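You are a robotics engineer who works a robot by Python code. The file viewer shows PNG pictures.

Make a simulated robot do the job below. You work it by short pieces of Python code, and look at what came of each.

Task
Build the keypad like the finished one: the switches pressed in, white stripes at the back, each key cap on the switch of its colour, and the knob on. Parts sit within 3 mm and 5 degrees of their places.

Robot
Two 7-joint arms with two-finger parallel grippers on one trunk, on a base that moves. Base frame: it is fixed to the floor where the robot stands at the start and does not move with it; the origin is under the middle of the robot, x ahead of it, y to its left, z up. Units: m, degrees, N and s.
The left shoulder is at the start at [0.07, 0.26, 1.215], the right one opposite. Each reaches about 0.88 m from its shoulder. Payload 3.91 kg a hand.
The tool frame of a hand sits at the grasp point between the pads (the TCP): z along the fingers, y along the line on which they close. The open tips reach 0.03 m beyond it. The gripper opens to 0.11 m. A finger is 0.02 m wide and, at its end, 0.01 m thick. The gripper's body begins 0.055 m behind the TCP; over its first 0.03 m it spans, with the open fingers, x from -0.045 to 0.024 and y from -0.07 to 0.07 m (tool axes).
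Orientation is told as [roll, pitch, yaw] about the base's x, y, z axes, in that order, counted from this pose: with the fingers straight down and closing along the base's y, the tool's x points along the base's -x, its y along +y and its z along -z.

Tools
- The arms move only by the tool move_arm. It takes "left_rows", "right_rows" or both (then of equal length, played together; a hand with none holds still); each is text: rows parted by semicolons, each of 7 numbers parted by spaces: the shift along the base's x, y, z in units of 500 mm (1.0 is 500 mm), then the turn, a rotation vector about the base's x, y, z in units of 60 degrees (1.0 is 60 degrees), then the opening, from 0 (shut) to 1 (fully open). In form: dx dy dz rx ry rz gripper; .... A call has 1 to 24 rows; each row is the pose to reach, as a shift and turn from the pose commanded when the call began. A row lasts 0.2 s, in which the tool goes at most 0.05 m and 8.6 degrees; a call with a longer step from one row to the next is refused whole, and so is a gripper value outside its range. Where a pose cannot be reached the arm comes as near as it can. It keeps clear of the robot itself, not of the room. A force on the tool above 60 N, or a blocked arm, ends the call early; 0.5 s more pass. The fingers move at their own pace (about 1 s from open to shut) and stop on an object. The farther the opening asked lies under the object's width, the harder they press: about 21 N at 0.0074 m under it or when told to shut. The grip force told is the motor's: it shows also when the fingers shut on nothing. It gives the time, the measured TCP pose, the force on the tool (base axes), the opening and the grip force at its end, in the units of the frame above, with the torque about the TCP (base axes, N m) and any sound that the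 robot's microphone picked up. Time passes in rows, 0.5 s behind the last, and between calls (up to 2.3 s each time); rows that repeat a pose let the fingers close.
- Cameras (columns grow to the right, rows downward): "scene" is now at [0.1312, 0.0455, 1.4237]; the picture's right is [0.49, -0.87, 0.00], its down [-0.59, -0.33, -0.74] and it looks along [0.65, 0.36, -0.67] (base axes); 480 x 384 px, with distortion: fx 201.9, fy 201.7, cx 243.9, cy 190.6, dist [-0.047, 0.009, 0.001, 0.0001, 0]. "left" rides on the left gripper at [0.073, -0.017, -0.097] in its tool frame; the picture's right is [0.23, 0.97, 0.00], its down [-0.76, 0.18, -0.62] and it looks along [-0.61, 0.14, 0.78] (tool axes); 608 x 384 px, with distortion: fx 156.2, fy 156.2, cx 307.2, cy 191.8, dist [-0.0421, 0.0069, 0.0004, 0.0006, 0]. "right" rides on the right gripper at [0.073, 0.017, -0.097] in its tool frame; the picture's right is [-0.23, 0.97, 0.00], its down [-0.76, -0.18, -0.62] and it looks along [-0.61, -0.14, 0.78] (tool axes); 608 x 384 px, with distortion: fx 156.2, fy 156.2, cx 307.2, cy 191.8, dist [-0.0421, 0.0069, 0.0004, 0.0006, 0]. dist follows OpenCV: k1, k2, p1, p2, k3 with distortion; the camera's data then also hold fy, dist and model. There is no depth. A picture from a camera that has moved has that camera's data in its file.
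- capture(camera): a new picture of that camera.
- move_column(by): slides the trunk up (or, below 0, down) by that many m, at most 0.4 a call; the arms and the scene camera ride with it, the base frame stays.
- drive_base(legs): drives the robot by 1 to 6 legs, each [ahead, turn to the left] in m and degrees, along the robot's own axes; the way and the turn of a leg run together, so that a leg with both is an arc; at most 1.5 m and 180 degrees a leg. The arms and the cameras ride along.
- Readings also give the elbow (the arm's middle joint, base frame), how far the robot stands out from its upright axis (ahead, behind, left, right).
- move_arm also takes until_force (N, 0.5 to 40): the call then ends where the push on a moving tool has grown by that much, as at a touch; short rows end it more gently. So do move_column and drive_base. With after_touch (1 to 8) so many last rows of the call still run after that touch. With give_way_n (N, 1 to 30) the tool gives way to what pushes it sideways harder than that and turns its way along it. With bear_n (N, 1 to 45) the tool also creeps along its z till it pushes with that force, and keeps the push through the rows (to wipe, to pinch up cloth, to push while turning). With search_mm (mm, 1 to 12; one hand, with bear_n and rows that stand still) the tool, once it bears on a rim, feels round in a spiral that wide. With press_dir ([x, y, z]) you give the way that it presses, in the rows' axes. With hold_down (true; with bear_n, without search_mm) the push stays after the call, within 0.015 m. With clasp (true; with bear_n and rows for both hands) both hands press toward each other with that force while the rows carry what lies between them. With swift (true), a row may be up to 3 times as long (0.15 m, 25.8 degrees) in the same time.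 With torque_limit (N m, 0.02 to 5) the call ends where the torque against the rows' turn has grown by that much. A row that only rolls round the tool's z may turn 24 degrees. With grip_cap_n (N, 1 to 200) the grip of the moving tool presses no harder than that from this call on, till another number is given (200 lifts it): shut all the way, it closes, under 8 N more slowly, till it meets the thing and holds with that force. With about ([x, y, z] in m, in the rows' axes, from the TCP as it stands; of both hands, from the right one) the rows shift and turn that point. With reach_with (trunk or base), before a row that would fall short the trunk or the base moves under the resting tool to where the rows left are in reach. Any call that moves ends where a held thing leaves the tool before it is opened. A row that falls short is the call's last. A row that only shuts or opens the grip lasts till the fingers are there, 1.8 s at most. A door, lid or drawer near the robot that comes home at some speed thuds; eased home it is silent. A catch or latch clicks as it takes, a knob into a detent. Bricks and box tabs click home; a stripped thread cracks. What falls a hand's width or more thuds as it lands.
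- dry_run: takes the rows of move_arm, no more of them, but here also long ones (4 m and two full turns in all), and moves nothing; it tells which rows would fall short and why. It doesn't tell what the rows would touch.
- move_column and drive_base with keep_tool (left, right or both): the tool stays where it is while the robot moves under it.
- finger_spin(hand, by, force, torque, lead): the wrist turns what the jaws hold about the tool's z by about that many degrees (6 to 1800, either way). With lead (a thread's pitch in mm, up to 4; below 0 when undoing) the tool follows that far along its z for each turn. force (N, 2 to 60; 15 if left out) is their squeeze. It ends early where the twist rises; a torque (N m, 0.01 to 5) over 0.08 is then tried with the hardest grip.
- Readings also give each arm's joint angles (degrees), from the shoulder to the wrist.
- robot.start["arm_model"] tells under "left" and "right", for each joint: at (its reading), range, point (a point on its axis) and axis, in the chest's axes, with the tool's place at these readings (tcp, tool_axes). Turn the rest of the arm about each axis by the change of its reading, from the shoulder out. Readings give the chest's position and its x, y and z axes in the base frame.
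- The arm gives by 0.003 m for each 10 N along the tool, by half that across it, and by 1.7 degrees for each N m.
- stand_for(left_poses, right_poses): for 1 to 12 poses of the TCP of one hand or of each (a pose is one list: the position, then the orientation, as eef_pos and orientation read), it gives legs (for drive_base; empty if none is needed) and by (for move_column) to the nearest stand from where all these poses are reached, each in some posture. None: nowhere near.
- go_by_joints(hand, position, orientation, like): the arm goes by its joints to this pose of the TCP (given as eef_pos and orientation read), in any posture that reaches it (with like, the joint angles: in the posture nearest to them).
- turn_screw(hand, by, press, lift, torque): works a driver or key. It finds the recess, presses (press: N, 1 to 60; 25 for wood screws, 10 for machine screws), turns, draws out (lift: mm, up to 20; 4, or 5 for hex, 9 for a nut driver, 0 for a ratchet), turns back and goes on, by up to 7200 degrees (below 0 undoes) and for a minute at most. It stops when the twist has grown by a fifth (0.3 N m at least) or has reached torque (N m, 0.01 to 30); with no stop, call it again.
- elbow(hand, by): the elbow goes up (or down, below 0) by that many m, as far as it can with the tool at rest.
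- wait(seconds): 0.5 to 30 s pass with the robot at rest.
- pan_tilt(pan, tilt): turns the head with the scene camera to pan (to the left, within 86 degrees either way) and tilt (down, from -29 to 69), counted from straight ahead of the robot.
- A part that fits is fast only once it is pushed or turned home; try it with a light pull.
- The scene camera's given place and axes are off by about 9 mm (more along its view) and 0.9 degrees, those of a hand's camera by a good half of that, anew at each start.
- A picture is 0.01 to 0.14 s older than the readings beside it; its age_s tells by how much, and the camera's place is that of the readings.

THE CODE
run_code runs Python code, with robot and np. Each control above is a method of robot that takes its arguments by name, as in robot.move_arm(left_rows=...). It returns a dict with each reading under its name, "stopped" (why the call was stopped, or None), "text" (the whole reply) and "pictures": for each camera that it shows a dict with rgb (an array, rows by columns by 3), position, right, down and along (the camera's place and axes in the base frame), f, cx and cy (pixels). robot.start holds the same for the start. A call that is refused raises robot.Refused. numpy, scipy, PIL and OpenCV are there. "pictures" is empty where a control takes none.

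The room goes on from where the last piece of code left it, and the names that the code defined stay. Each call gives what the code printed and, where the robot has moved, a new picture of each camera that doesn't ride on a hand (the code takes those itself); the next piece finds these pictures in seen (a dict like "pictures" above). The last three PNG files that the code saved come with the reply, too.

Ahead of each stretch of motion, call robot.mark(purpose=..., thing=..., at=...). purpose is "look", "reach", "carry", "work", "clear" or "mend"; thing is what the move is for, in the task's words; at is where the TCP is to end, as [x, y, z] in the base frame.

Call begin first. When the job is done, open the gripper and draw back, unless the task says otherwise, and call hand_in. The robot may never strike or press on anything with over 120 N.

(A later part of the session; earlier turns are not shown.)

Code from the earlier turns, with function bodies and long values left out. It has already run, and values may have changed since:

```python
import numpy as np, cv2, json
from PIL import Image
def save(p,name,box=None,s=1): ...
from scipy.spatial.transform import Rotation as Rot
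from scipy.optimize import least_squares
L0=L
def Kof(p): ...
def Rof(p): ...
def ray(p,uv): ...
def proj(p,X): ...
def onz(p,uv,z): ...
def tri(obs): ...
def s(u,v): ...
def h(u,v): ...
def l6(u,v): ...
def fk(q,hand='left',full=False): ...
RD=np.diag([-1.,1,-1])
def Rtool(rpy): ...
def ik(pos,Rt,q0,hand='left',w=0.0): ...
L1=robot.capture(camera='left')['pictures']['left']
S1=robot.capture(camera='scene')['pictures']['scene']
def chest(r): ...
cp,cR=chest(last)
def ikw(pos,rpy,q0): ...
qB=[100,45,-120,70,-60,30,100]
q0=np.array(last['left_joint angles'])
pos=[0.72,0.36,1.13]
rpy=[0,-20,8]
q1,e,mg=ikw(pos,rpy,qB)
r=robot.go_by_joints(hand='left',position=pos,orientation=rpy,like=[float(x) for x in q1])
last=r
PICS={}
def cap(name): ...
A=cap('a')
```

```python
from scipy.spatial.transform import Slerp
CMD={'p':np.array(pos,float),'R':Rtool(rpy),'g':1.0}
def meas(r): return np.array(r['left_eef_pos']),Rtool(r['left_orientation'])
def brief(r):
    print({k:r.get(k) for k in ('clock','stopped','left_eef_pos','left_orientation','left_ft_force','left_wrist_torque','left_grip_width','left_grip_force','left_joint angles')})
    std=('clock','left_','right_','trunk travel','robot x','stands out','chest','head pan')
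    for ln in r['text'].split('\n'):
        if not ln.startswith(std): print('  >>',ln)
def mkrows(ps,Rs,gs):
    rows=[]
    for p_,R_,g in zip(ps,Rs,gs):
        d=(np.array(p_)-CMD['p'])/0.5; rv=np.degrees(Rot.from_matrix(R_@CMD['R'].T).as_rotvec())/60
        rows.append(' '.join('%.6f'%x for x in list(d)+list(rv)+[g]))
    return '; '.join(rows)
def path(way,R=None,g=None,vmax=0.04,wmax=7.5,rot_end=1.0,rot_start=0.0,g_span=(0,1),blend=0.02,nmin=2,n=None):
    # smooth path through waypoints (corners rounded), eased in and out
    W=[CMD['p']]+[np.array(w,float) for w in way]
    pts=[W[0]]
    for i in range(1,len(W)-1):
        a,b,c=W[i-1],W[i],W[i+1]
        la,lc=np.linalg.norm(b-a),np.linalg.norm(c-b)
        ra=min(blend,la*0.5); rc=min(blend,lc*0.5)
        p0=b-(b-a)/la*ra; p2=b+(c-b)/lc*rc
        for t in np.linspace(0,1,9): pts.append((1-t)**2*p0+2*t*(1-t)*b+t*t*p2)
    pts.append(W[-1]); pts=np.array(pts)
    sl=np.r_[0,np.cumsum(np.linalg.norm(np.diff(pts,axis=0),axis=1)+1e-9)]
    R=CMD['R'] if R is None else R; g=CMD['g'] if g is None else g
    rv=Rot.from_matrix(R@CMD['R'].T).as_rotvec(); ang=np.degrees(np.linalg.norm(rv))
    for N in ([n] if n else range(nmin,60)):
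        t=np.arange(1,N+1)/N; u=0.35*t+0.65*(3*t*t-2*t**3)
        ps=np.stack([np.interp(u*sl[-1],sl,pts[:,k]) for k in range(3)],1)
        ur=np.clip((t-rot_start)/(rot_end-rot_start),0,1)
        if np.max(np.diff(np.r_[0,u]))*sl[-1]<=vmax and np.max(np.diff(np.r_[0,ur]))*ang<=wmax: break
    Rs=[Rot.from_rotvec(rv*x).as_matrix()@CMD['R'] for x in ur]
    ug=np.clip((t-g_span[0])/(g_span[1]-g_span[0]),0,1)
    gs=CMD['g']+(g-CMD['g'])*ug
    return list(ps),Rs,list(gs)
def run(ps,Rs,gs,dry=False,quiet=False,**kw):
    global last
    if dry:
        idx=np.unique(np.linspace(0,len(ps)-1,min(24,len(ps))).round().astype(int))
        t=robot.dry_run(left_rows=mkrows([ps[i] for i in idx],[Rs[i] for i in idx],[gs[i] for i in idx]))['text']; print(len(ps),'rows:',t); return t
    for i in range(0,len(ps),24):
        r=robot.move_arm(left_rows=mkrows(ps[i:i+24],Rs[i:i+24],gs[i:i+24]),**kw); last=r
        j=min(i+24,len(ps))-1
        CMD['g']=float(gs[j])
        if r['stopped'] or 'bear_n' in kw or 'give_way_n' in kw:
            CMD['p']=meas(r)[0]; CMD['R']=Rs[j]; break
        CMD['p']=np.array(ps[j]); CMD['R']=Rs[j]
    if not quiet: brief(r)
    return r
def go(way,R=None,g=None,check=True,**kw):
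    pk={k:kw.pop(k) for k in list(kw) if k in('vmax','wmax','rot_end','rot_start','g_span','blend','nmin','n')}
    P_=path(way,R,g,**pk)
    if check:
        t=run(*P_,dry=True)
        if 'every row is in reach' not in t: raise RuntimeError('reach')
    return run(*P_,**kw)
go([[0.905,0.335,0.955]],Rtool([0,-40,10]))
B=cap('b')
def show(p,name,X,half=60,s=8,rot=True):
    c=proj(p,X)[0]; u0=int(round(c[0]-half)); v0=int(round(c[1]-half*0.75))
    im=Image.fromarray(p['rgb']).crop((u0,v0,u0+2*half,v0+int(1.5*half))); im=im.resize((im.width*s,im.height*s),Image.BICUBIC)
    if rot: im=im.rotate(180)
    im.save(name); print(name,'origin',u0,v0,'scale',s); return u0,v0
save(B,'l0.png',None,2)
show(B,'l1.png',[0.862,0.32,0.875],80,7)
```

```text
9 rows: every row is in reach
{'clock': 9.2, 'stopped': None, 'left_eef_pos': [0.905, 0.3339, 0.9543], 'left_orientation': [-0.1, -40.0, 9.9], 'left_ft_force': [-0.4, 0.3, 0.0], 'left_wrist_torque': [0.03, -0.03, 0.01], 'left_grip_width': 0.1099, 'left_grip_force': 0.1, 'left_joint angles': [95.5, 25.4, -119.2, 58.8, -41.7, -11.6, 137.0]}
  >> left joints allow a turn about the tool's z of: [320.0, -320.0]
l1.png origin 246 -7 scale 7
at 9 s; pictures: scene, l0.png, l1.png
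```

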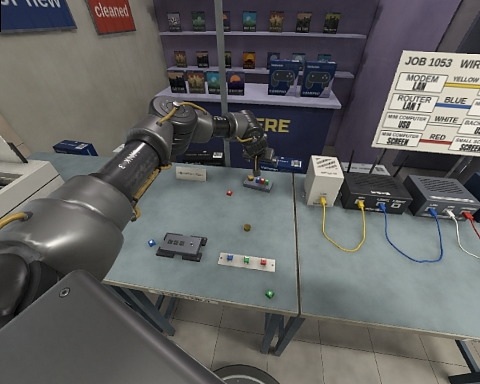

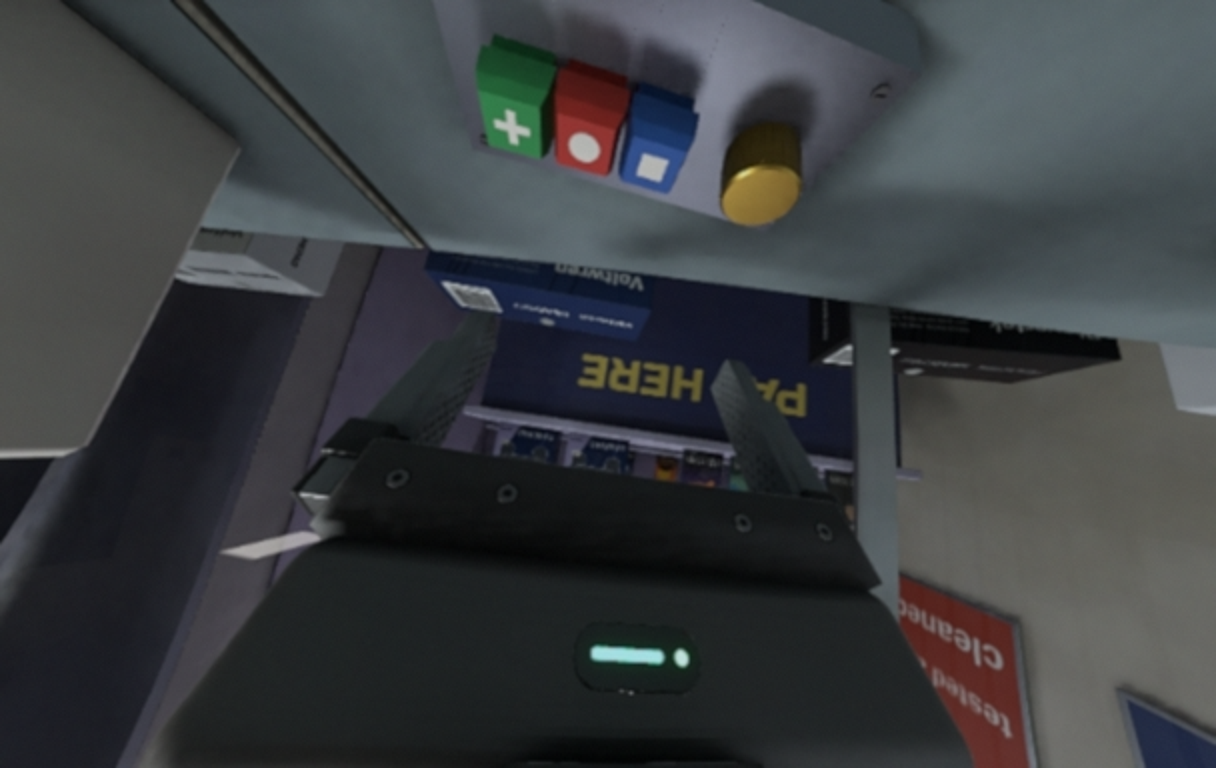

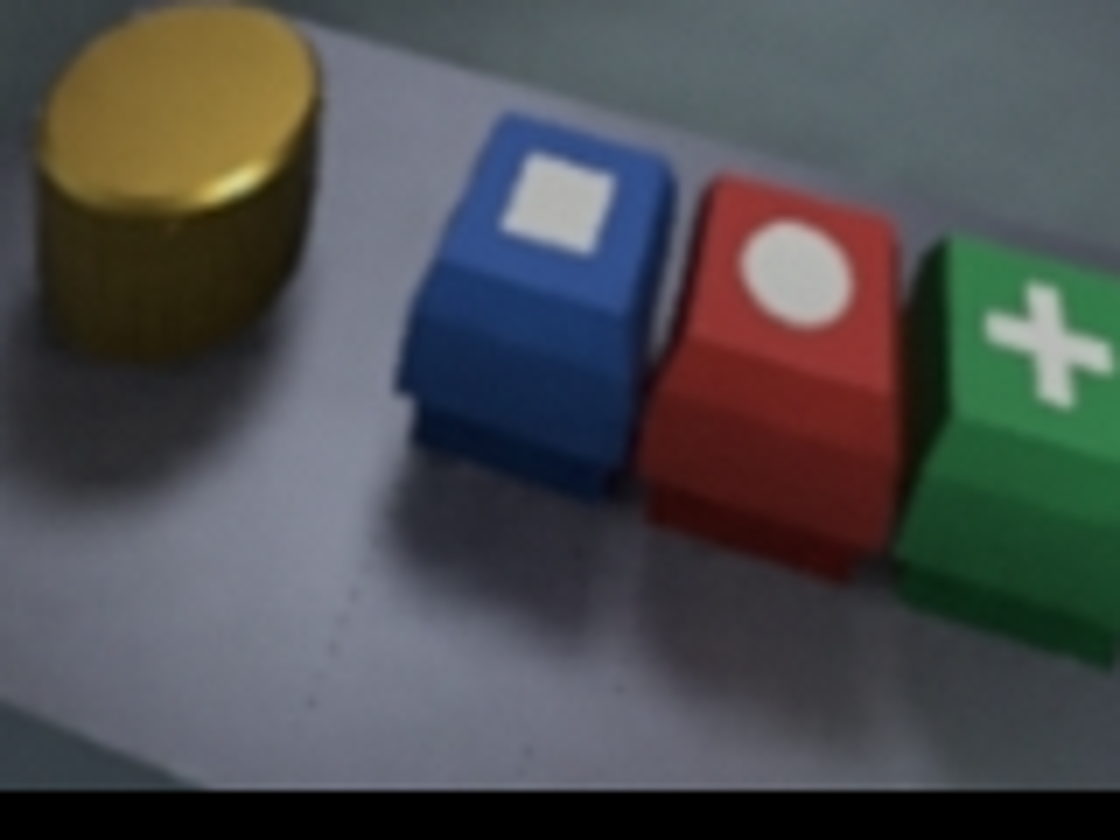

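```python
show(A,'l2.png',[0.862,0.32,0.875],40,12)
robot.mark(purpose='reach',thing='blue switch',at=[0.502,0.239,0.89])
go([[0.83,0.335,0.99],[0.575,0.315,0.97]],Rtool([0,0,-69.4]),g=0.6,blend=0.06)
C=cap('c')
save(C,'l0.png',None,2)
show(C,'l1.png',[0.475,0.39,0.868],70,8,rot=False)
```

```text
l2.png origin 239 93 scale 12
12 rows: every row is in reach
{'clock': 12.1, 'stopped': None, 'left_eef_pos': [0.5746, 0.3137, 0.9719], 'left_orientation': [0.0, 0.2, -69.6], 'left_ft_force': [0.5, 0.3, 0.6], 'left_wrist_torque': [-0.02, -0.02, 0.0], 'left_grip_width': 0.0664, 'left_grip_force': 0.0, 'left_joint angles': [115.6, 42.5, -125.8, 118.4, -65.9, 8.2, 92.2]}
  >> left joints allow a turn about the tool's z of: [260.0, -80.0]
l1.png origin 191 -43 scale 8
at 12 s; pictures: scene, l2.png, l0.png, l1.png
```

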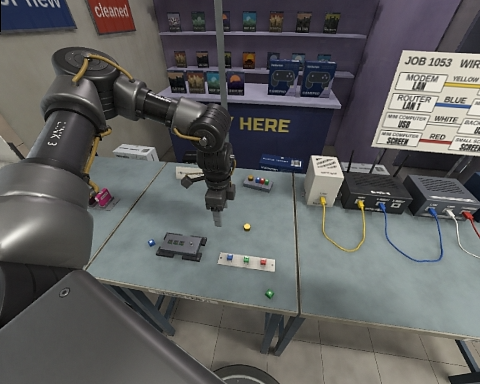

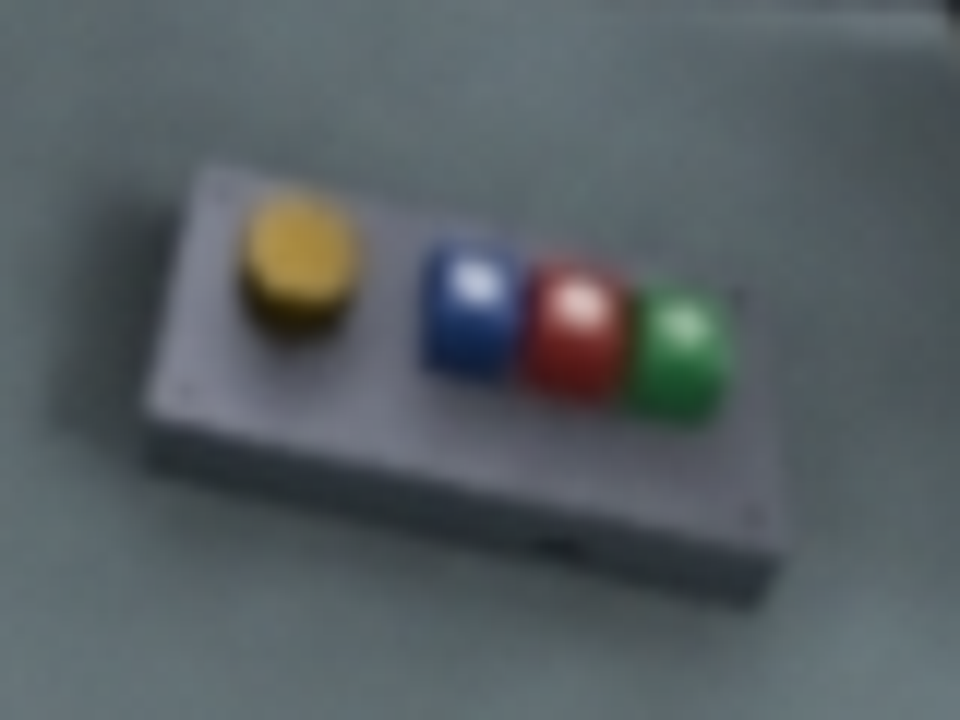

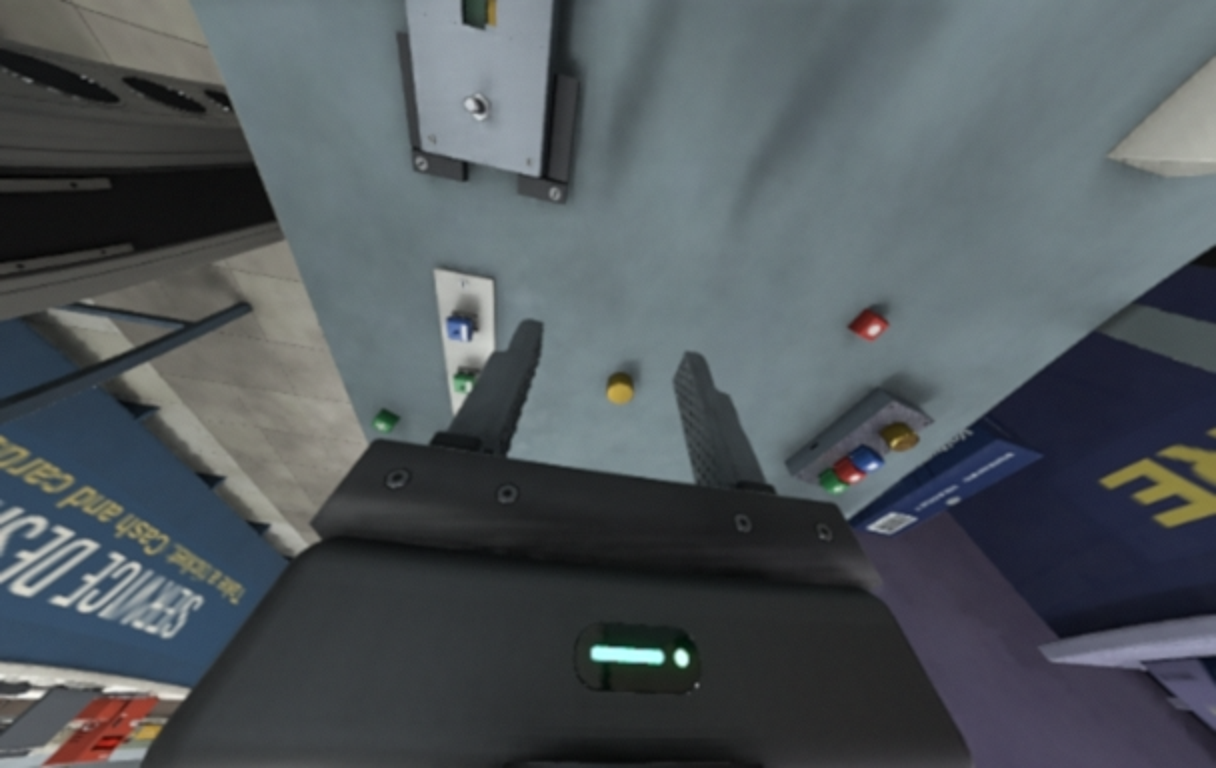

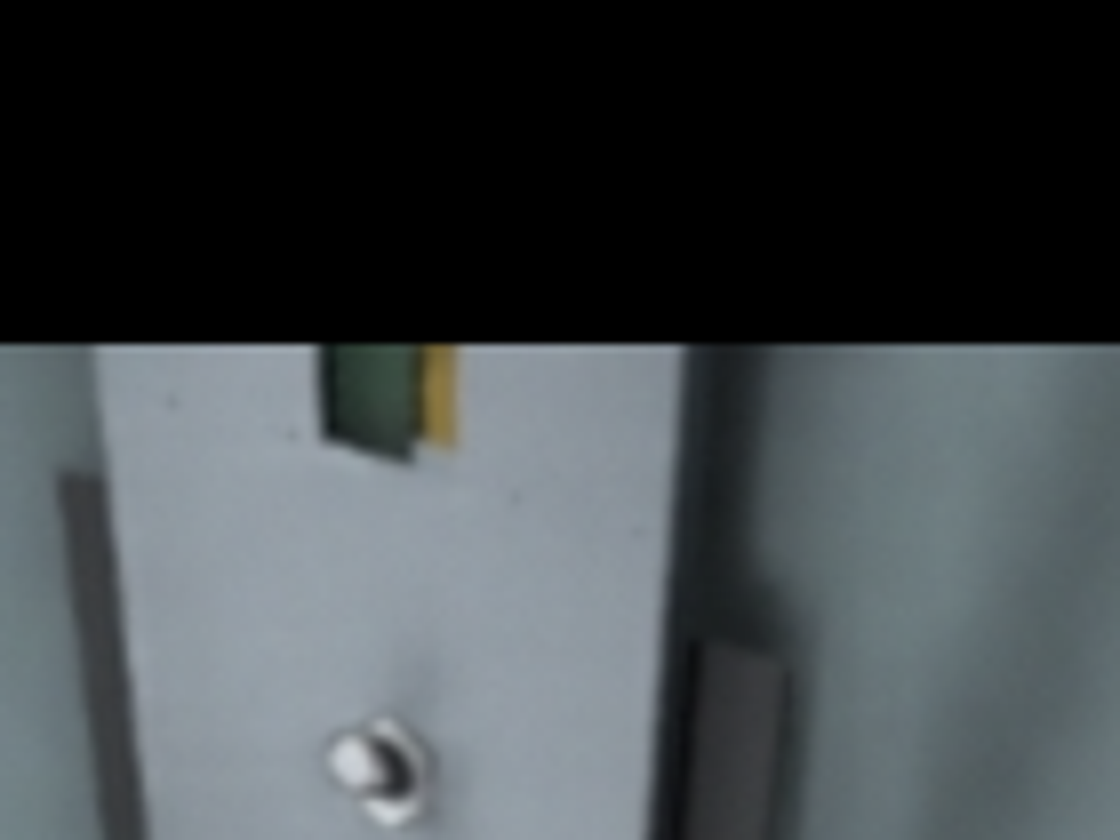

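```python
X,e=tri([(C,h(460,328)),(L1,(130+354/4-.5,40+231/4-.5)),(S1,(120+549/5-.5,130+635/5-.5))]); print(X,e)
go([[0.503,0.238,0.93]],g=0.32)
D=cap('d')
save(D,'l0.png',None,2)
show(D,'l1.png',[0.505,0.235,0.865],50,12,rot=False)
```

```text
[0.49928806 0.23620731 0.87447652] [array([ 1. , -3.2]), array([-1.7, -3. ]), array([ 1.2, -1.9])]
4 rows: every row is in reach
{'clock': 13.5, 'stopped': None, 'left_eef_pos': [0.5041, 0.2378, 0.9313], 'left_orientation': [-0.1, 0.0, -69.4], 'left_ft_force': [0.7, -0.2, 0.1], 'left_wrist_torque': [0.0, 0.01, -0.03], 'left_grip_width': 0.0356, 'left_grip_force': 0.0, 'left_joint angles': [108.2, 33.7, -122.3, 133.3, -63.8, -3.3, 115.2]}
  >> left joints allow a turn about the tool's z of: [280.0, -50.0]
l1.png origin 256 119 scale 12
at 13 s; pictures: scene, l0.png, l1.png
```

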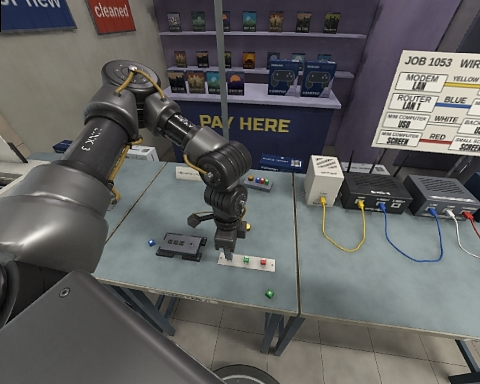

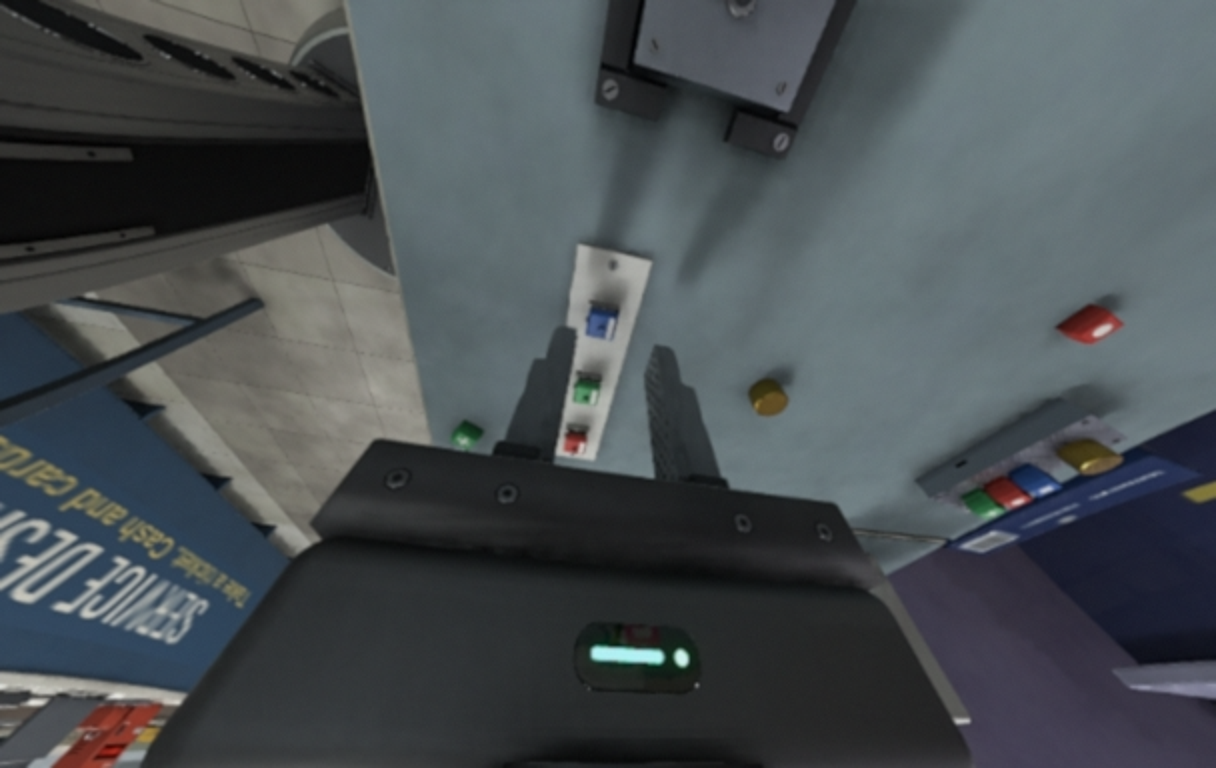

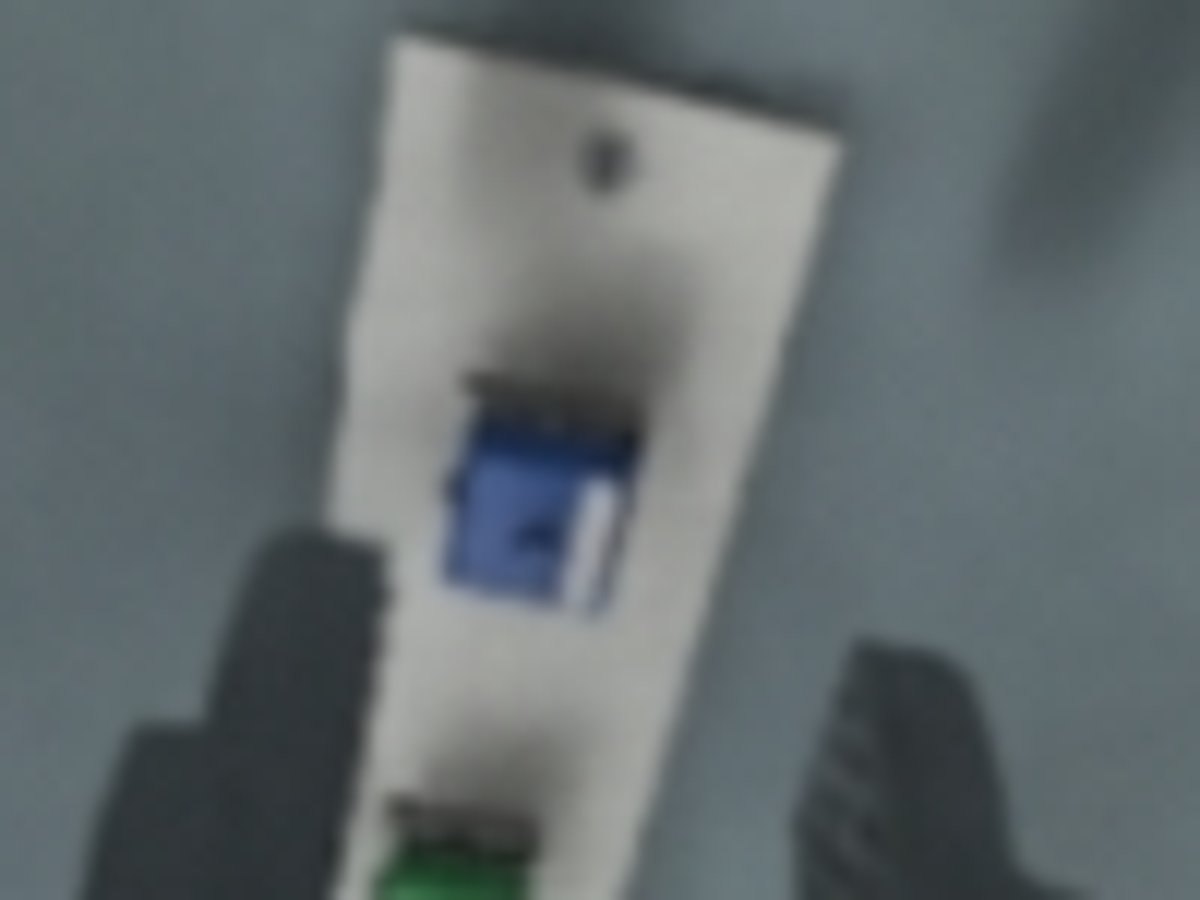

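```python
from PIL import ImageDraw
L0['tcp']=np.array(robot.start['left_eef_pos']);L0['rpy']=np.array(robot.start['left_orientation']);L0['w']=0.1099
L1['tcp']=np.array([0.4879,0.4362,1.1657]);L1['rpy']=np.array([0.0,-0.2,-0.1]);L1['w']=0.1099
PICS['L0']=L0;PICS['L1']=L1
for k,p_ in PICS.items():
    Rt=Rtool(p_['rpy']); print(k,(Rt.T@(p_['position']-p_['tcp'])).round(4),(Rt.T@Rof(p_)).T.round(4).tolist())
def tiles(items,name,half=10,s=12,cols=5,marks=None,gain=True):
    n=len(items); rows=(n+cols-1)//cols; W=(2*half+1)*s
    out=Image.new('RGB',(cols*(W+4),rows*(W+4)),'white')
    for i,(lab,p_,uv) in enumerate(items):
        u0=int(round(uv[0]))-half; v0=int(round(uv[1]))-half
        a=np.array(Image.fromarray(p_['rgb']).crop((u0,v0,u0+2*half+1,v0+2*half+1))).astype(float)
        if gain: a=np.clip((a-a.min())/(a.max()-a.min()+1)*255,0,255)
        im=Image.fromarray(a.astype(np.uint8)).resize((W,W),Image.BICUBIC); d=ImageDraw.Draw(im)
        x=(uv[0]-u0+.5)*s; y=(uv[1]-v0+.5)*s
        d.line([x-5,y,x+5,y],fill='magenta'); d.line([x,y-5,x,y+5],fill='magenta')
        d.text((2,2),'%s %.1f %.1f'%(lab,uv[0],uv[1]),fill='yellow')
        out.paste(im,((i%cols)*(W+4),(i//cols)*(W+4)))
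    out.save(name)
def blob(p_,uv,sign=1,r=3,chan=None):
    g=p_['rgb'].astype(float); g=g.mean(2) if chan is None else (g.min(2) if chan=='min' else g[...,chan])
    g=g*sign; uv=np.array(uv,float)
    for it in range(4):
        u0,v0=np.round(uv).astype(int); yy,xx=np.mgrid[v0-r-1:v0+r+2,u0-r-1:u0+r+2]
        w=g[yy,xx]; m=np.hypot(xx-uv[0],yy-uv[1])<=r+.3
        th=(w[m].max()+np.median(w[m]))/2 if False else w[m].min()+0.55*(w[m].max()-w[m].min())
        ww=np.clip(w-th,0,None)*m; uv=np.array([(ww*xx).sum(),(ww*yy).sum()])/ww.sum()
    return uv
def l4(u,v): return (130+u/4-.5,40+v/4-.5)
OB={}
def add(f,k,uv): OB.setdefault(f,{})[k]=np.array(uv,float)
for f,k,uv,sg,rr,ch in [
 ('bs_nr','L0',l6(641,202),1,2,None),('bs_nl','L0',l6(947,157),1,2,None),('bs_fl','L0',l6(968,318),1,2,None),
 ('bs_nr','L1',l4(515,165),1,2,None),('bs_nl','L1',l4(761,123),1,2,None),('bs_fl','L1',l4(770,274),1,2,None),('bs_fr','L1',l4(553,310),1,2,None),
 ('bs_nr','c',h(422,162),1,4,None),('bs_fr','c',h(556,193),1,4,None),('bs_nr','d',h(610,89),1,5,None),('bs_fr','d',h(781,141),1,5,None),
 ('ss_l','L0',l6(510,258),-1,2,None),('ss_l','L1',l4(409,220),-1,2,None),('ss_l','c',h(464,284),-1,3,None),('ss_l','d',h(613,264),-1,4,None),
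 ('ks_nr','c',h(433,139),-1,3,None),('ks_fr','c',h(529,161),-1,3,None),('ks_nr','d',h(656,45),-1,4,None),('ks_fr','d',h(781,89),-1,4,None),
 ('rcap','L0',l6(752,705),1,2,'min'),('rcap','L1',l4(595,620),1,2,'min'),('rcap','a',h(664,183),1,3,'min'),('rcap','c',h(874,328),1,4,'min'),('rcap','d',h(1102,329),1,6,'min'),
 ('fB','a',h(559,257),1,3,'min'),('fR','a',h(542,254),1,3,'min'),('fG','a',h(524,251),1,3,'min'),
 ('fB','b',h(652,168),1,11,'min'),('fR','b',h(585,147),1,11,'min'),('fG','b',h(512,127),1,11,'min'),
 ('fB','L1',l4(489,716),1,2,'min'),('fR','L1',l4(466,715),1,2,'min'),('fG','L1',l4(443,713),1,2,'min'),
 ('bcap','L0',l6(1050,221),1,3,'min'),('bcap','L1',l4(840,184),1,3,'min'),
 ]:
    add(f,k,blob(PICS[k],uv,sg,rr,ch))
items=[(f+' '+k,PICS[k],uv) for f in OB for k,uv in OB[f].items()]
tiles(items,'t0.png',half=9,s=9,cols=7)
save(D,'l0.png',(270,110,350,240),9)
save(C,'l1.png',(190,60,300,220),7)
```

```text
a [ 0.0722 -0.0162 -0.0959] [[0.2281, 0.9736, 0.0018], [-0.7618, 0.1796, -0.6224], [-0.6063, 0.1406, 0.7827]]
b [ 0.0739 -0.0156 -0.0954] [[0.2279, 0.9737, -0.0011], [-0.7616, 0.1775, -0.6232], [-0.6066, 0.1428, 0.782]]
c [ 0.073  -0.0175 -0.095 ] [[0.227, 0.9739, 0.0], [-0.7605, 0.1773, -0.6247], [-0.6084, 0.1418, 0.7809]]
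d [ 0.074  -0.0169 -0.0975] [[0.2271, 0.9739, -0.0016], [-0.7632, 0.177, -0.6215], [-0.605, 0.1424, 0.7834]]
L0 [ 0.0731 -0.016  -0.098 ] [[0.2304, 0.9731, 0.001], [-0.762, 0.181, -0.6217], [-0.6052, 0.1425, 0.7833]]
L1 [ 0.072  -0.0181 -0.0958] [[0.2305, 0.9731, -0.0006], [-0.7617, 0.18, -0.6224], [-0.6055, 0.1439, 0.7827]]
at 13 s; pictures: t0.png, l0.png, l1.png
```

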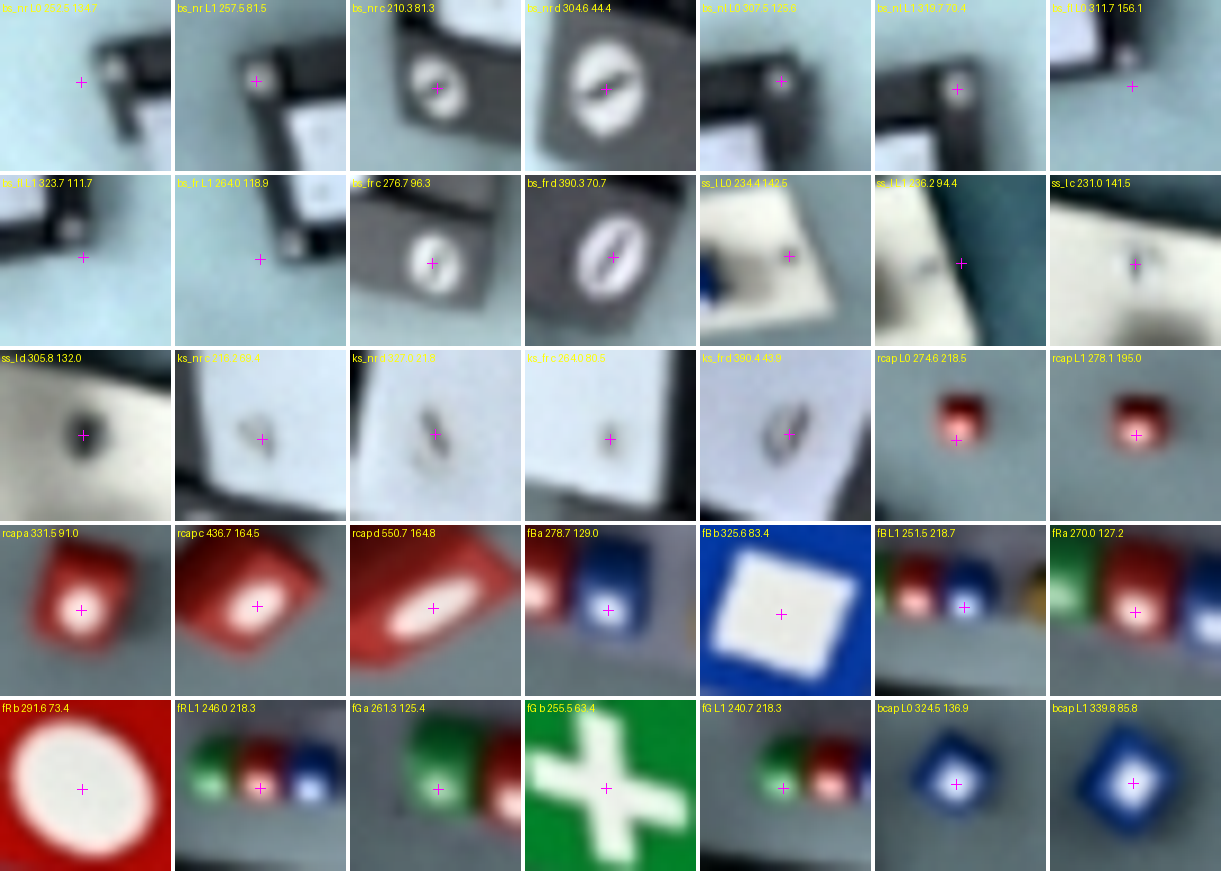

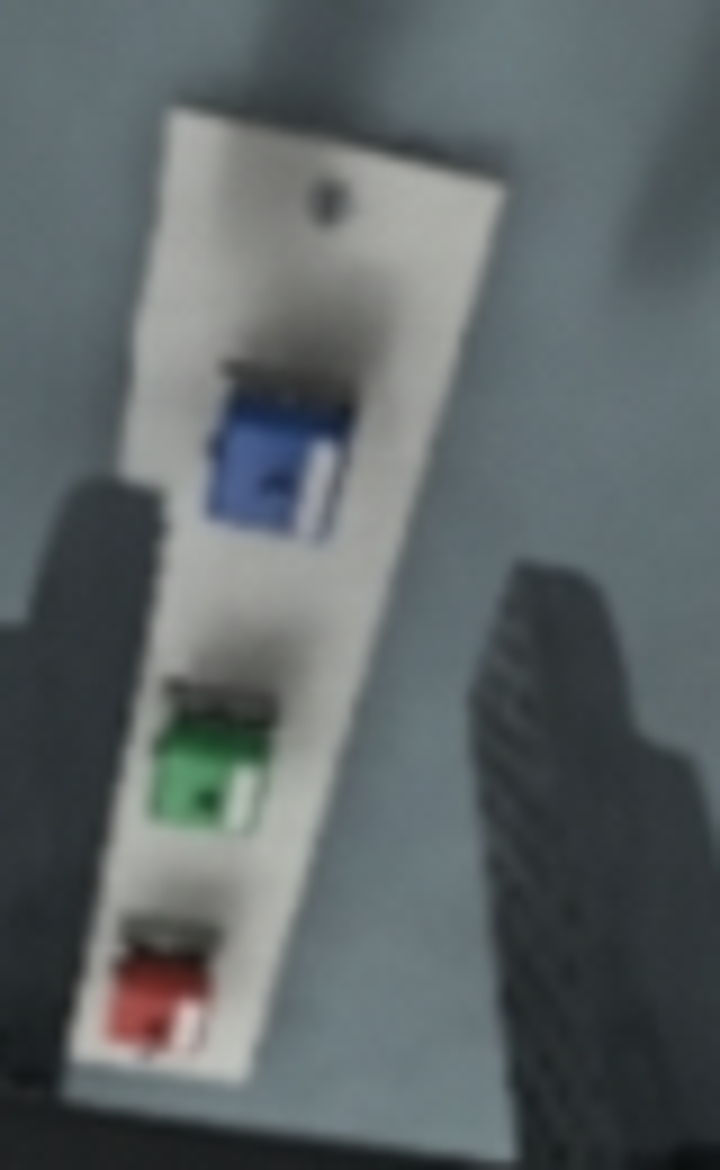

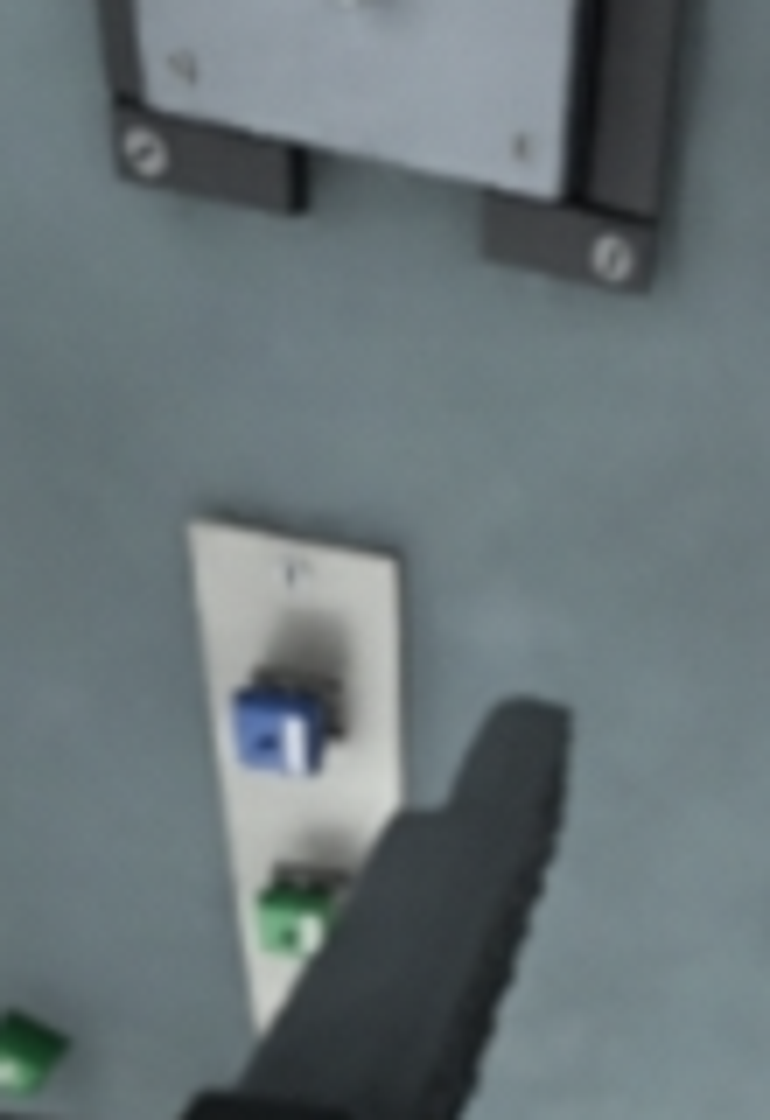

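```python
NOMR=np.mean([ (Rtool(p_['rpy']).T@Rof(p_)) for p_ in PICS.values()],0); u_,s_,vt_=np.linalg.svd(NOMR); NOMR=u_@vt_
NOMT=np.array([0.073,-0.017,-0.097])
def toolpose(p_):
    Rt=Rof(p_)@NOMR.T; return np.array(p_['position'])-Rt@NOMT,Rt
def rpyof(R_): return Rot.from_matrix(R_@RD.T).as_euler('xyz',degrees=True)
for k,p_ in PICS.items():
    t_,R_=toolpose(p_); print(k,t_.round(4),rpyof(R_).round(2),'| reading',p_['tcp'],p_['rpy'])
def brightpt(p_,uv,r=1):
    g=p_['rgb'].astype(float).mean(2); u0,v0=np.round(uv).astype(int)
    # local maximum nearest, parabolic
    for it in range(2):
        w=g[v0-1:v0+2,u0-1:u0+2]; i,j=np.unravel_index(w.argmax(),w.shape); 
        if it==0: u0+=j-1; v0+=i-1
    du=0.5*(g[v0,u0-1]-g[v0,u0+1])/(g[v0,u0-1]-2*g[v0,u0]+g[v0,u0+1]); dv=0.5*(g[v0-1,u0]-g[v0+1,u0])/(g[v0-1,u0]-2*g[v0,u0]+g[v0+1,u0])
    return np.array([u0+du,v0+dv])
add('bs_nr','L0',l6(641,202)); add('bs_fl','L0',l6(968,318)); add('bs_fl','L1',l4(770,274)); add('bs_fr','L1',l4(553,310)); add('ss_l','L1',(232.3,94.9)); add('rcap','L0',(274.9,217.1))
del OB['ks_nr'],OB['ks_fr']; del OB['ss_l']['c']
def d9(u,v): return (270+u/9-.5,110+v/9-.5)
def c7(u,v): return (190+u/7-.5,60+v/7-.5)
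add('st_nl','d',d9(168,106)); add('st_fl','d',d9(508,186)); add('st_nr','d',d9(68,1060)); add('st_fr','d',d9(250,1088))
add('st_nl','c',c7(189,518)); add('st_fl','c',c7(399,560))
add('st_nl','L1',l4(408,177)); add('st_fl','L1',l4(435,257)); add('st_nr','L1',l4(135,236)); add('st_fr','L1',l4(177,310))
add('st_nl','L0',l6(505,208)); add('st_fl','L0',l6(541,296)); add('st_nr','L0',l6(162,269)); add('st_fr','L0',l6(214,349))
items=[(f+' '+k,PICS[k],uv) for f in OB for k,uv in OB[f].items() if f.startswith(('st_','bs_'))]
tiles(items,'t0.png',half=7,s=12,cols=7)
it=[('L '+k,PICS[k],uv) for k,uv in (('a',h(490,314)),('b',h(490,314)),('c',h(540,322)),('d',h(573,329)))]+[('R '+k,PICS[k],uv) for k,uv in (('a',h(728,362)),('b',h(728,362)),('c',h(686,353)),('d',h(657,346)))]
tiles(it,'t1.png',half=16,s=10,cols=4)
```

```text
a [0.7207 0.3601 1.13  ] [ -0.1  -20.1    7.97] | reading [0.7196 0.3594 1.1307] [  0.  -20.1   8. ]
b [0.9051 0.3354 0.9526] [ -0.   -40.03   9.85] | reading [0.905  0.3339 0.9543] [ -0.1 -40.    9.9]
c [0.5742 0.3132 0.9701] [ 3.000e-02  5.000e-02 -6.969e+01] | reading [0.5746 0.3137 0.9719] [  0.    0.2 -69.6]
d [0.5038 0.2389 0.9317] [-3.000e-02  1.000e-01 -6.948e+01] | reading [0.5041 0.2378 0.9313] [ -0.1   0.  -69.4]
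L0 [0.3775 0.4362 1.1646] [-0.08 -0.05  0.01] | reading [0.3777 0.4352 1.1637] [ 0.  -0.1 -0.1]
L1 [0.4888 0.4353 1.1644] [ 0.02 -0.17  0.02] | reading [0.4879 0.4362 1.1657] [ 0.  -0.2 -0.1]
at 13 s; pictures: t0.png, t1.png
```

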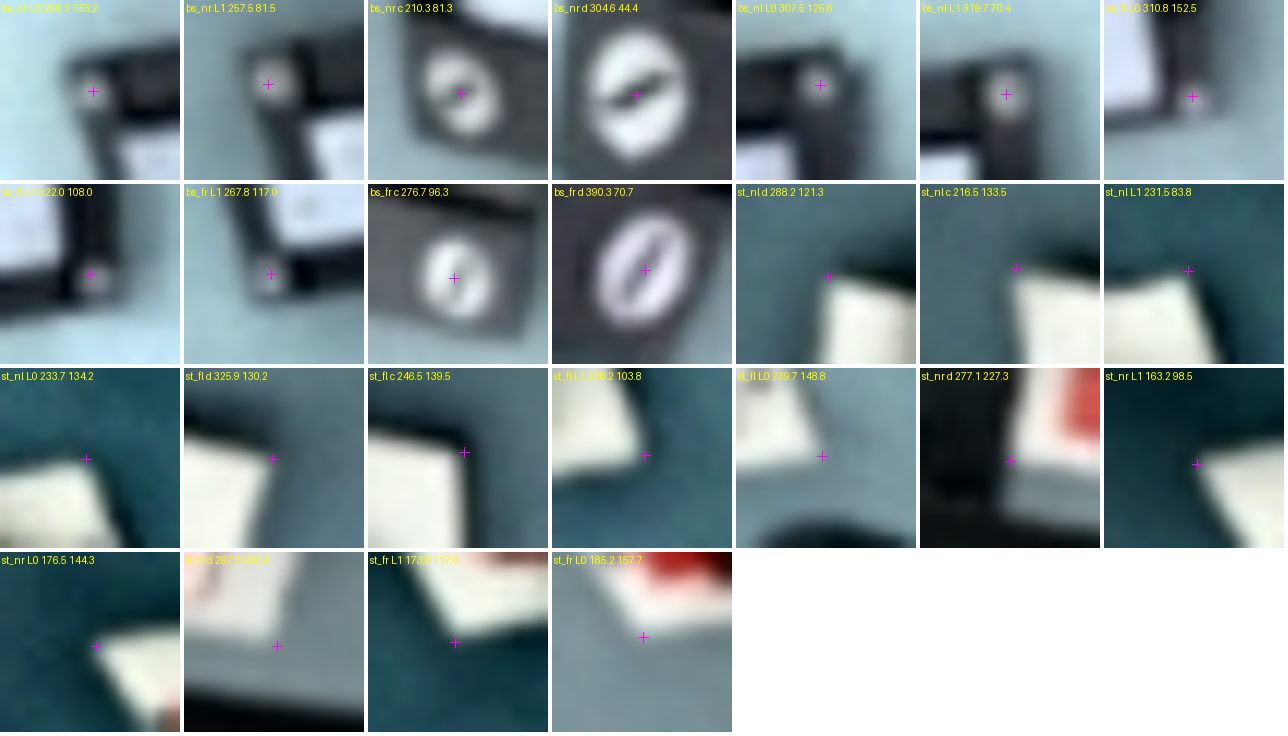

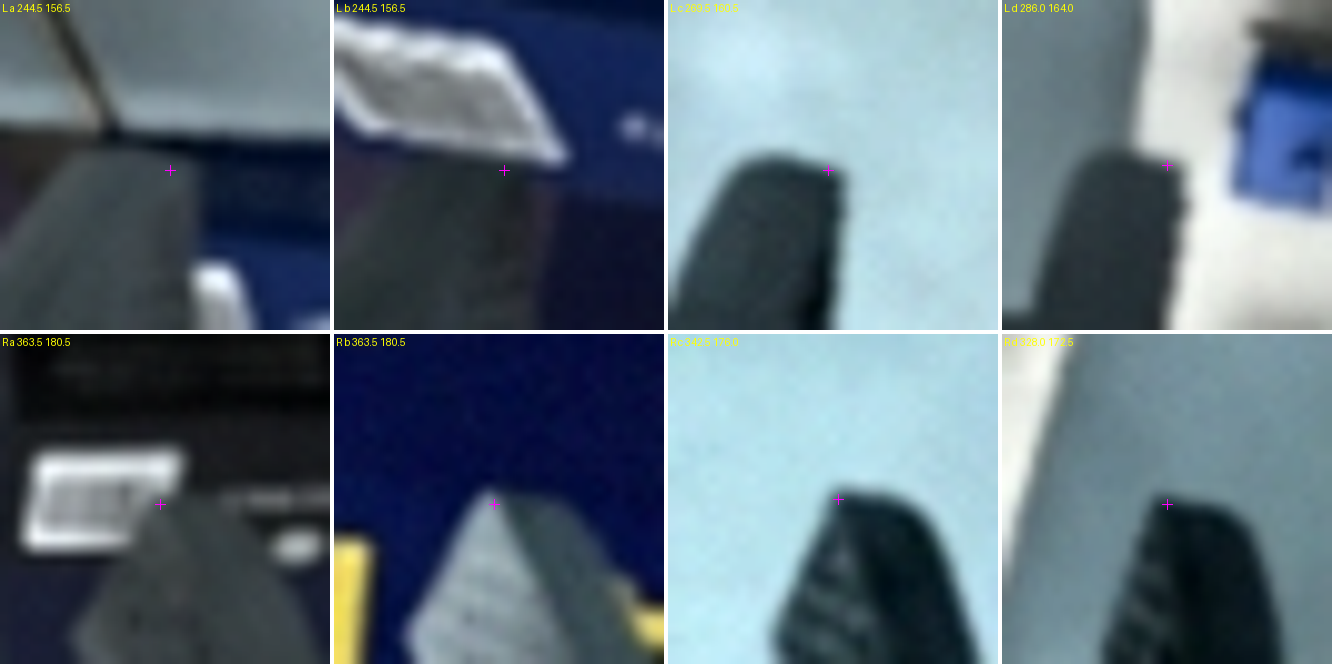

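```python
FING=[(0.1099,1,-1,(247.3,155.8)),(0.0664,1,-1,(271.5,160.8)),(0.0356,1,-1,(287.9,164.0)),(0.1099,1,1,(362.9,178.8)),(0.0664,1,1,(342.5,174.6)),(0.0356,1,1,(327.1,171.5)),(0.1099,-1,1,(354.6,193.6)),(0.0664,-1,1,(335.9,189.9)),(0.0356,-1,1,(321.6,186.6))]
CM={'a':([0.72,0.36,1.13],[0,-20,8]),'b':([0.905,0.335,0.955],[0,-40,10]),'c':([0.575,0.315,0.97],[0,0,-69.4]),'d':([0.503,0.238,0.93],[0,0,-69.4])}
for k in CM: PICS[k]['cmd']=(np.array(CM[k][0]),Rtool(CM[k][1]))
def prior(p_):
    t1,R1_=toolpose(p_); ts=[t1,p_['tcp']]; Rs=[R1_,Rtool(p_['rpy'])]
    if 'cmd' in p_ and p_['cmd'] is not None: ts.append(p_['cmd'][0])
    return np.mean(ts,0),Rot.from_matrix(Rs).mean().as_matrix()
def mkcam(t,Rt,mt,mR,base=D):
    Rc=Rt@mR
    return {'position':t+Rt@mt,'right':Rc[:,0],'down':Rc[:,1],'along':Rc[:,2],'f':base['f'],'fy':base['fy'],'cx':base['cx'],'cy':base['cy'],'dist':base['dist']}
def BA(OB,keys,verbose=True):
    feats=[f for f in OB if sum(k in keys for k in OB[f])>=2]
    pri={k:prior(PICS[k]) for k in keys}
    X0=[tri([(PICS[k],uv) for k,uv in OB[f].items() if k in keys])[0] for f in feats]
    nk=len(keys)
    def unpack(x):
        mt=NOMT+x[:3]*1e-3; mR=Rot.from_rotvec(np.radians(x[3:6])).as_matrix()@NOMR
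        poses={k:(pri[k][0]+x[9+6*i:12+6*i]*1e-3,Rot.from_rotvec(np.radians(x[12+6*i:15+6*i])).as_matrix()@pri[k][1]) for i,k in enumerate(keys)}
        Xs={f:X0[i]+x[9+6*nk+3*i:12+6*nk+3*i]*1e-3 for i,f in enumerate(feats)}
        return mt,mR,poses,Xs
    def res(x,det=False):
        mt,mR,poses,Xs=unpack(x); out=[x[:3]/4,x[3:6]/0.5,x[6:9]/np.array([0.7,0.5,0.7])]; D_={}
        cams={k:mkcam(*poses[k],mt,mR) for k in keys}
        for i,k in enumerate(keys): out+= [x[9+6*i:12+6*i]/(0.5 if k!='L0' else 1.0),x[12+6*i:15+6*i]/0.07]
        for f in feats:
            for k,uv in OB[f].items():
                if k in keys:
                    e=proj(cams[k],Xs[f])[0]-uv; out.append(e/0.3); D_[f+' '+k]=e.round(2)
        c0=mkcam(np.zeros(3),np.eye(3),mt,mR)
        for w,sx,sy,uv in FING:
            e=proj(c0,[sx*(0.01+x[6]*1e-3),sy*(w/2+x[7]*1e-3),0.03+x[8]*1e-3])[0]-uv; out.append(e/(0.4 if sx>0 else 0.8)); D_['fing %.3f %d %d'%(w,sx,sy)]=e.round(2)
        return D_ if det else np.concatenate(out)
    r=least_squares(res,np.zeros(9+6*nk+3*len(feats)),loss='soft_l1',f_scale=2)
    cov=np.linalg.inv(r.jac.T@r.jac); sd=np.sqrt(np.diag(cov))
    print('mount',r.x[:9].round(2),'sd',sd[:9].round(2),'cost',round(r.cost,1))
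    mt,mR,poses,Xs=unpack(r.x)
    if verbose:
        for i,k in enumerate(keys): print(k,r.x[9+6*i:15+6*i].round(2))
        print({k:v.tolist() for k,v in res(r.x,True).items() if np.abs(v).max()>0.45})
        for i,f in enumerate(feats): print(f,Xs[f].round(4),sd[9+6*nk+3*i:12+6*nk+3*i].round(1))
    return mt,mR,poses,Xs
MT,MR,POSES,XS=BA(OB,['L0','L1','a','b','c','d'])
```

```text
mount [ 7.92  0.67 -1.38  0.28 -0.04  0.39 -0.51  0.8  -0.07] sd [0.5  0.35 0.81 0.12 0.11 0.1  0.28 0.22 0.67] cost 30.1
L0 [-0.17  0.27  0.47 -0.01 -0.01  0.01]
L1 [-0.03  0.01 -0.29  0.02  0.03  0.05]
a [ 0.22 -0.37  0.18 -0.04 -0.03 -0.  ]
b [-0.19  0.27 -0.14  0.01  0.   -0.01]
c [ 0.35 -0.13  0.23 -0.   -0.02 -0.01]
d [-0.29  0.14 -0.11  0.01  0.01 -0.04]
{'st_nr d': [-1.28, -0.39], 'st_nr L1': [0.08, 1.47], 'fing 0.110 -1 1': [0.54, -0.06], 'fing 0.036 -1 1': [-0.14, 0.59]}
bs_nr [0.4483 0.3206 0.8706] [0.5 0.5 1.3]
bs_nl [0.4025 0.4421 0.8697] [0.7 0.7 3.8]
bs_fl [0.4685 0.4661 0.8698] [1.3 0.9 4.4]
bs_fr [0.5151 0.346  0.8709] [0.5 0.5 1.3]
ss_l [0.4856 0.2651 0.868 ] [0.8 1.  3.1]
rcap [0.7464 0.3976 0.8711] [1.2 0.5 1.5]
fB [0.8503 0.3198 0.9004] [1.7 0.6 2. ]
fR [0.8523 0.301  0.9013] [2.7 0.5 3. ]
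fG [0.8541 0.2826 0.9025] [4.3 1.1 4.6]
bcap [0.4183 0.4896 0.8741] [0.8 1.  4. ]
st_nl [0.4657 0.2626 0.8623] [0.5 0.7 1.5]
st_fl [0.5027 0.2768 0.8632] [0.5 0.6 1.5]
st_nr [0.5311 0.1    0.8577] [2.6 3.8 4.1]
st_fr [0.5637 0.1189 0.8634] [1.7 2.6 2.8]
at 13 s; pictures: none, as the robot has not moved
```

```python
def cam(k):
    p_=PICS[k]; t,Rt=POSES[k] if k in POSES else prior(p_)
    c=mkcam(t,Rt,MT,MR); c['rgb']=p_['rgb']; c['tcp']=t; c['Rt']=Rt; return c
def sharp(rgb,sig=0.8,it=12):
    a=(rgb.astype(np.float32)/255)**1.0+0.02; e=a.copy()
    for i in range(it):
        b=cv2.GaussianBlur(e,(0,0),sig); e*=cv2.GaussianBlur(a/b,(0,0),sig)
    return np.clip((e-0.02)*255,0,255).astype(np.uint8)
def zoom(c,X,name,half=20,s=24,lines=None,sh=True,gain=1.0,uv=None,ret=False):
    ctr=proj(c,X)[0] if uv is None else uv
    u0=int(round(ctr[0]))-half; v0=int(round(ctr[1]))-half; W=2*half*s
    a=sharp(c['rgb']) if sh else c['rgb']
    a=np.clip(a*float(gain),0,255).astype(np.uint8)
    im=Image.fromarray(a).crop((u0,v0,u0+2*half,v0+2*half)).resize((W,W),Image.BICUBIC); d=ImageDraw.Draw(im)
    for u in range(u0,u0+2*half):
        if u%5==0: x=(u-u0+.5)*s; d.line([x,0,x,8],fill='yellow'); d.text((x+2,8),str(u),fill='yellow')
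    for v in range(v0,v0+2*half):
        if v%5==0: y=(v-v0+.5)*s; d.line([0,y,8,y],fill='yellow'); d.text((10,y-5),str(v),fill='yellow')
    for L_,col in (lines or []):
        q=(proj(c,L_)-[u0,v0]+.5)*s; d.line([tuple(z) for z in q],fill=col,width=1)
    if ret: return im
    im.save(name); print(name,'origin',u0,v0,'scale',s)
cd,cc=cam('d'),cam('c')
zoom(cd,None,'l0.png',uv=(300,160),half=16,s=30,gain=1.3)
zoom(cc,None,'l1.png',uv=(230,163),half=16,s=30,gain=1.2)
```

```text
l0.png origin 284 144 scale 30
l1.png origin 214 147 scale 30
at 13 s; pictures: l0.png, l1.png
```

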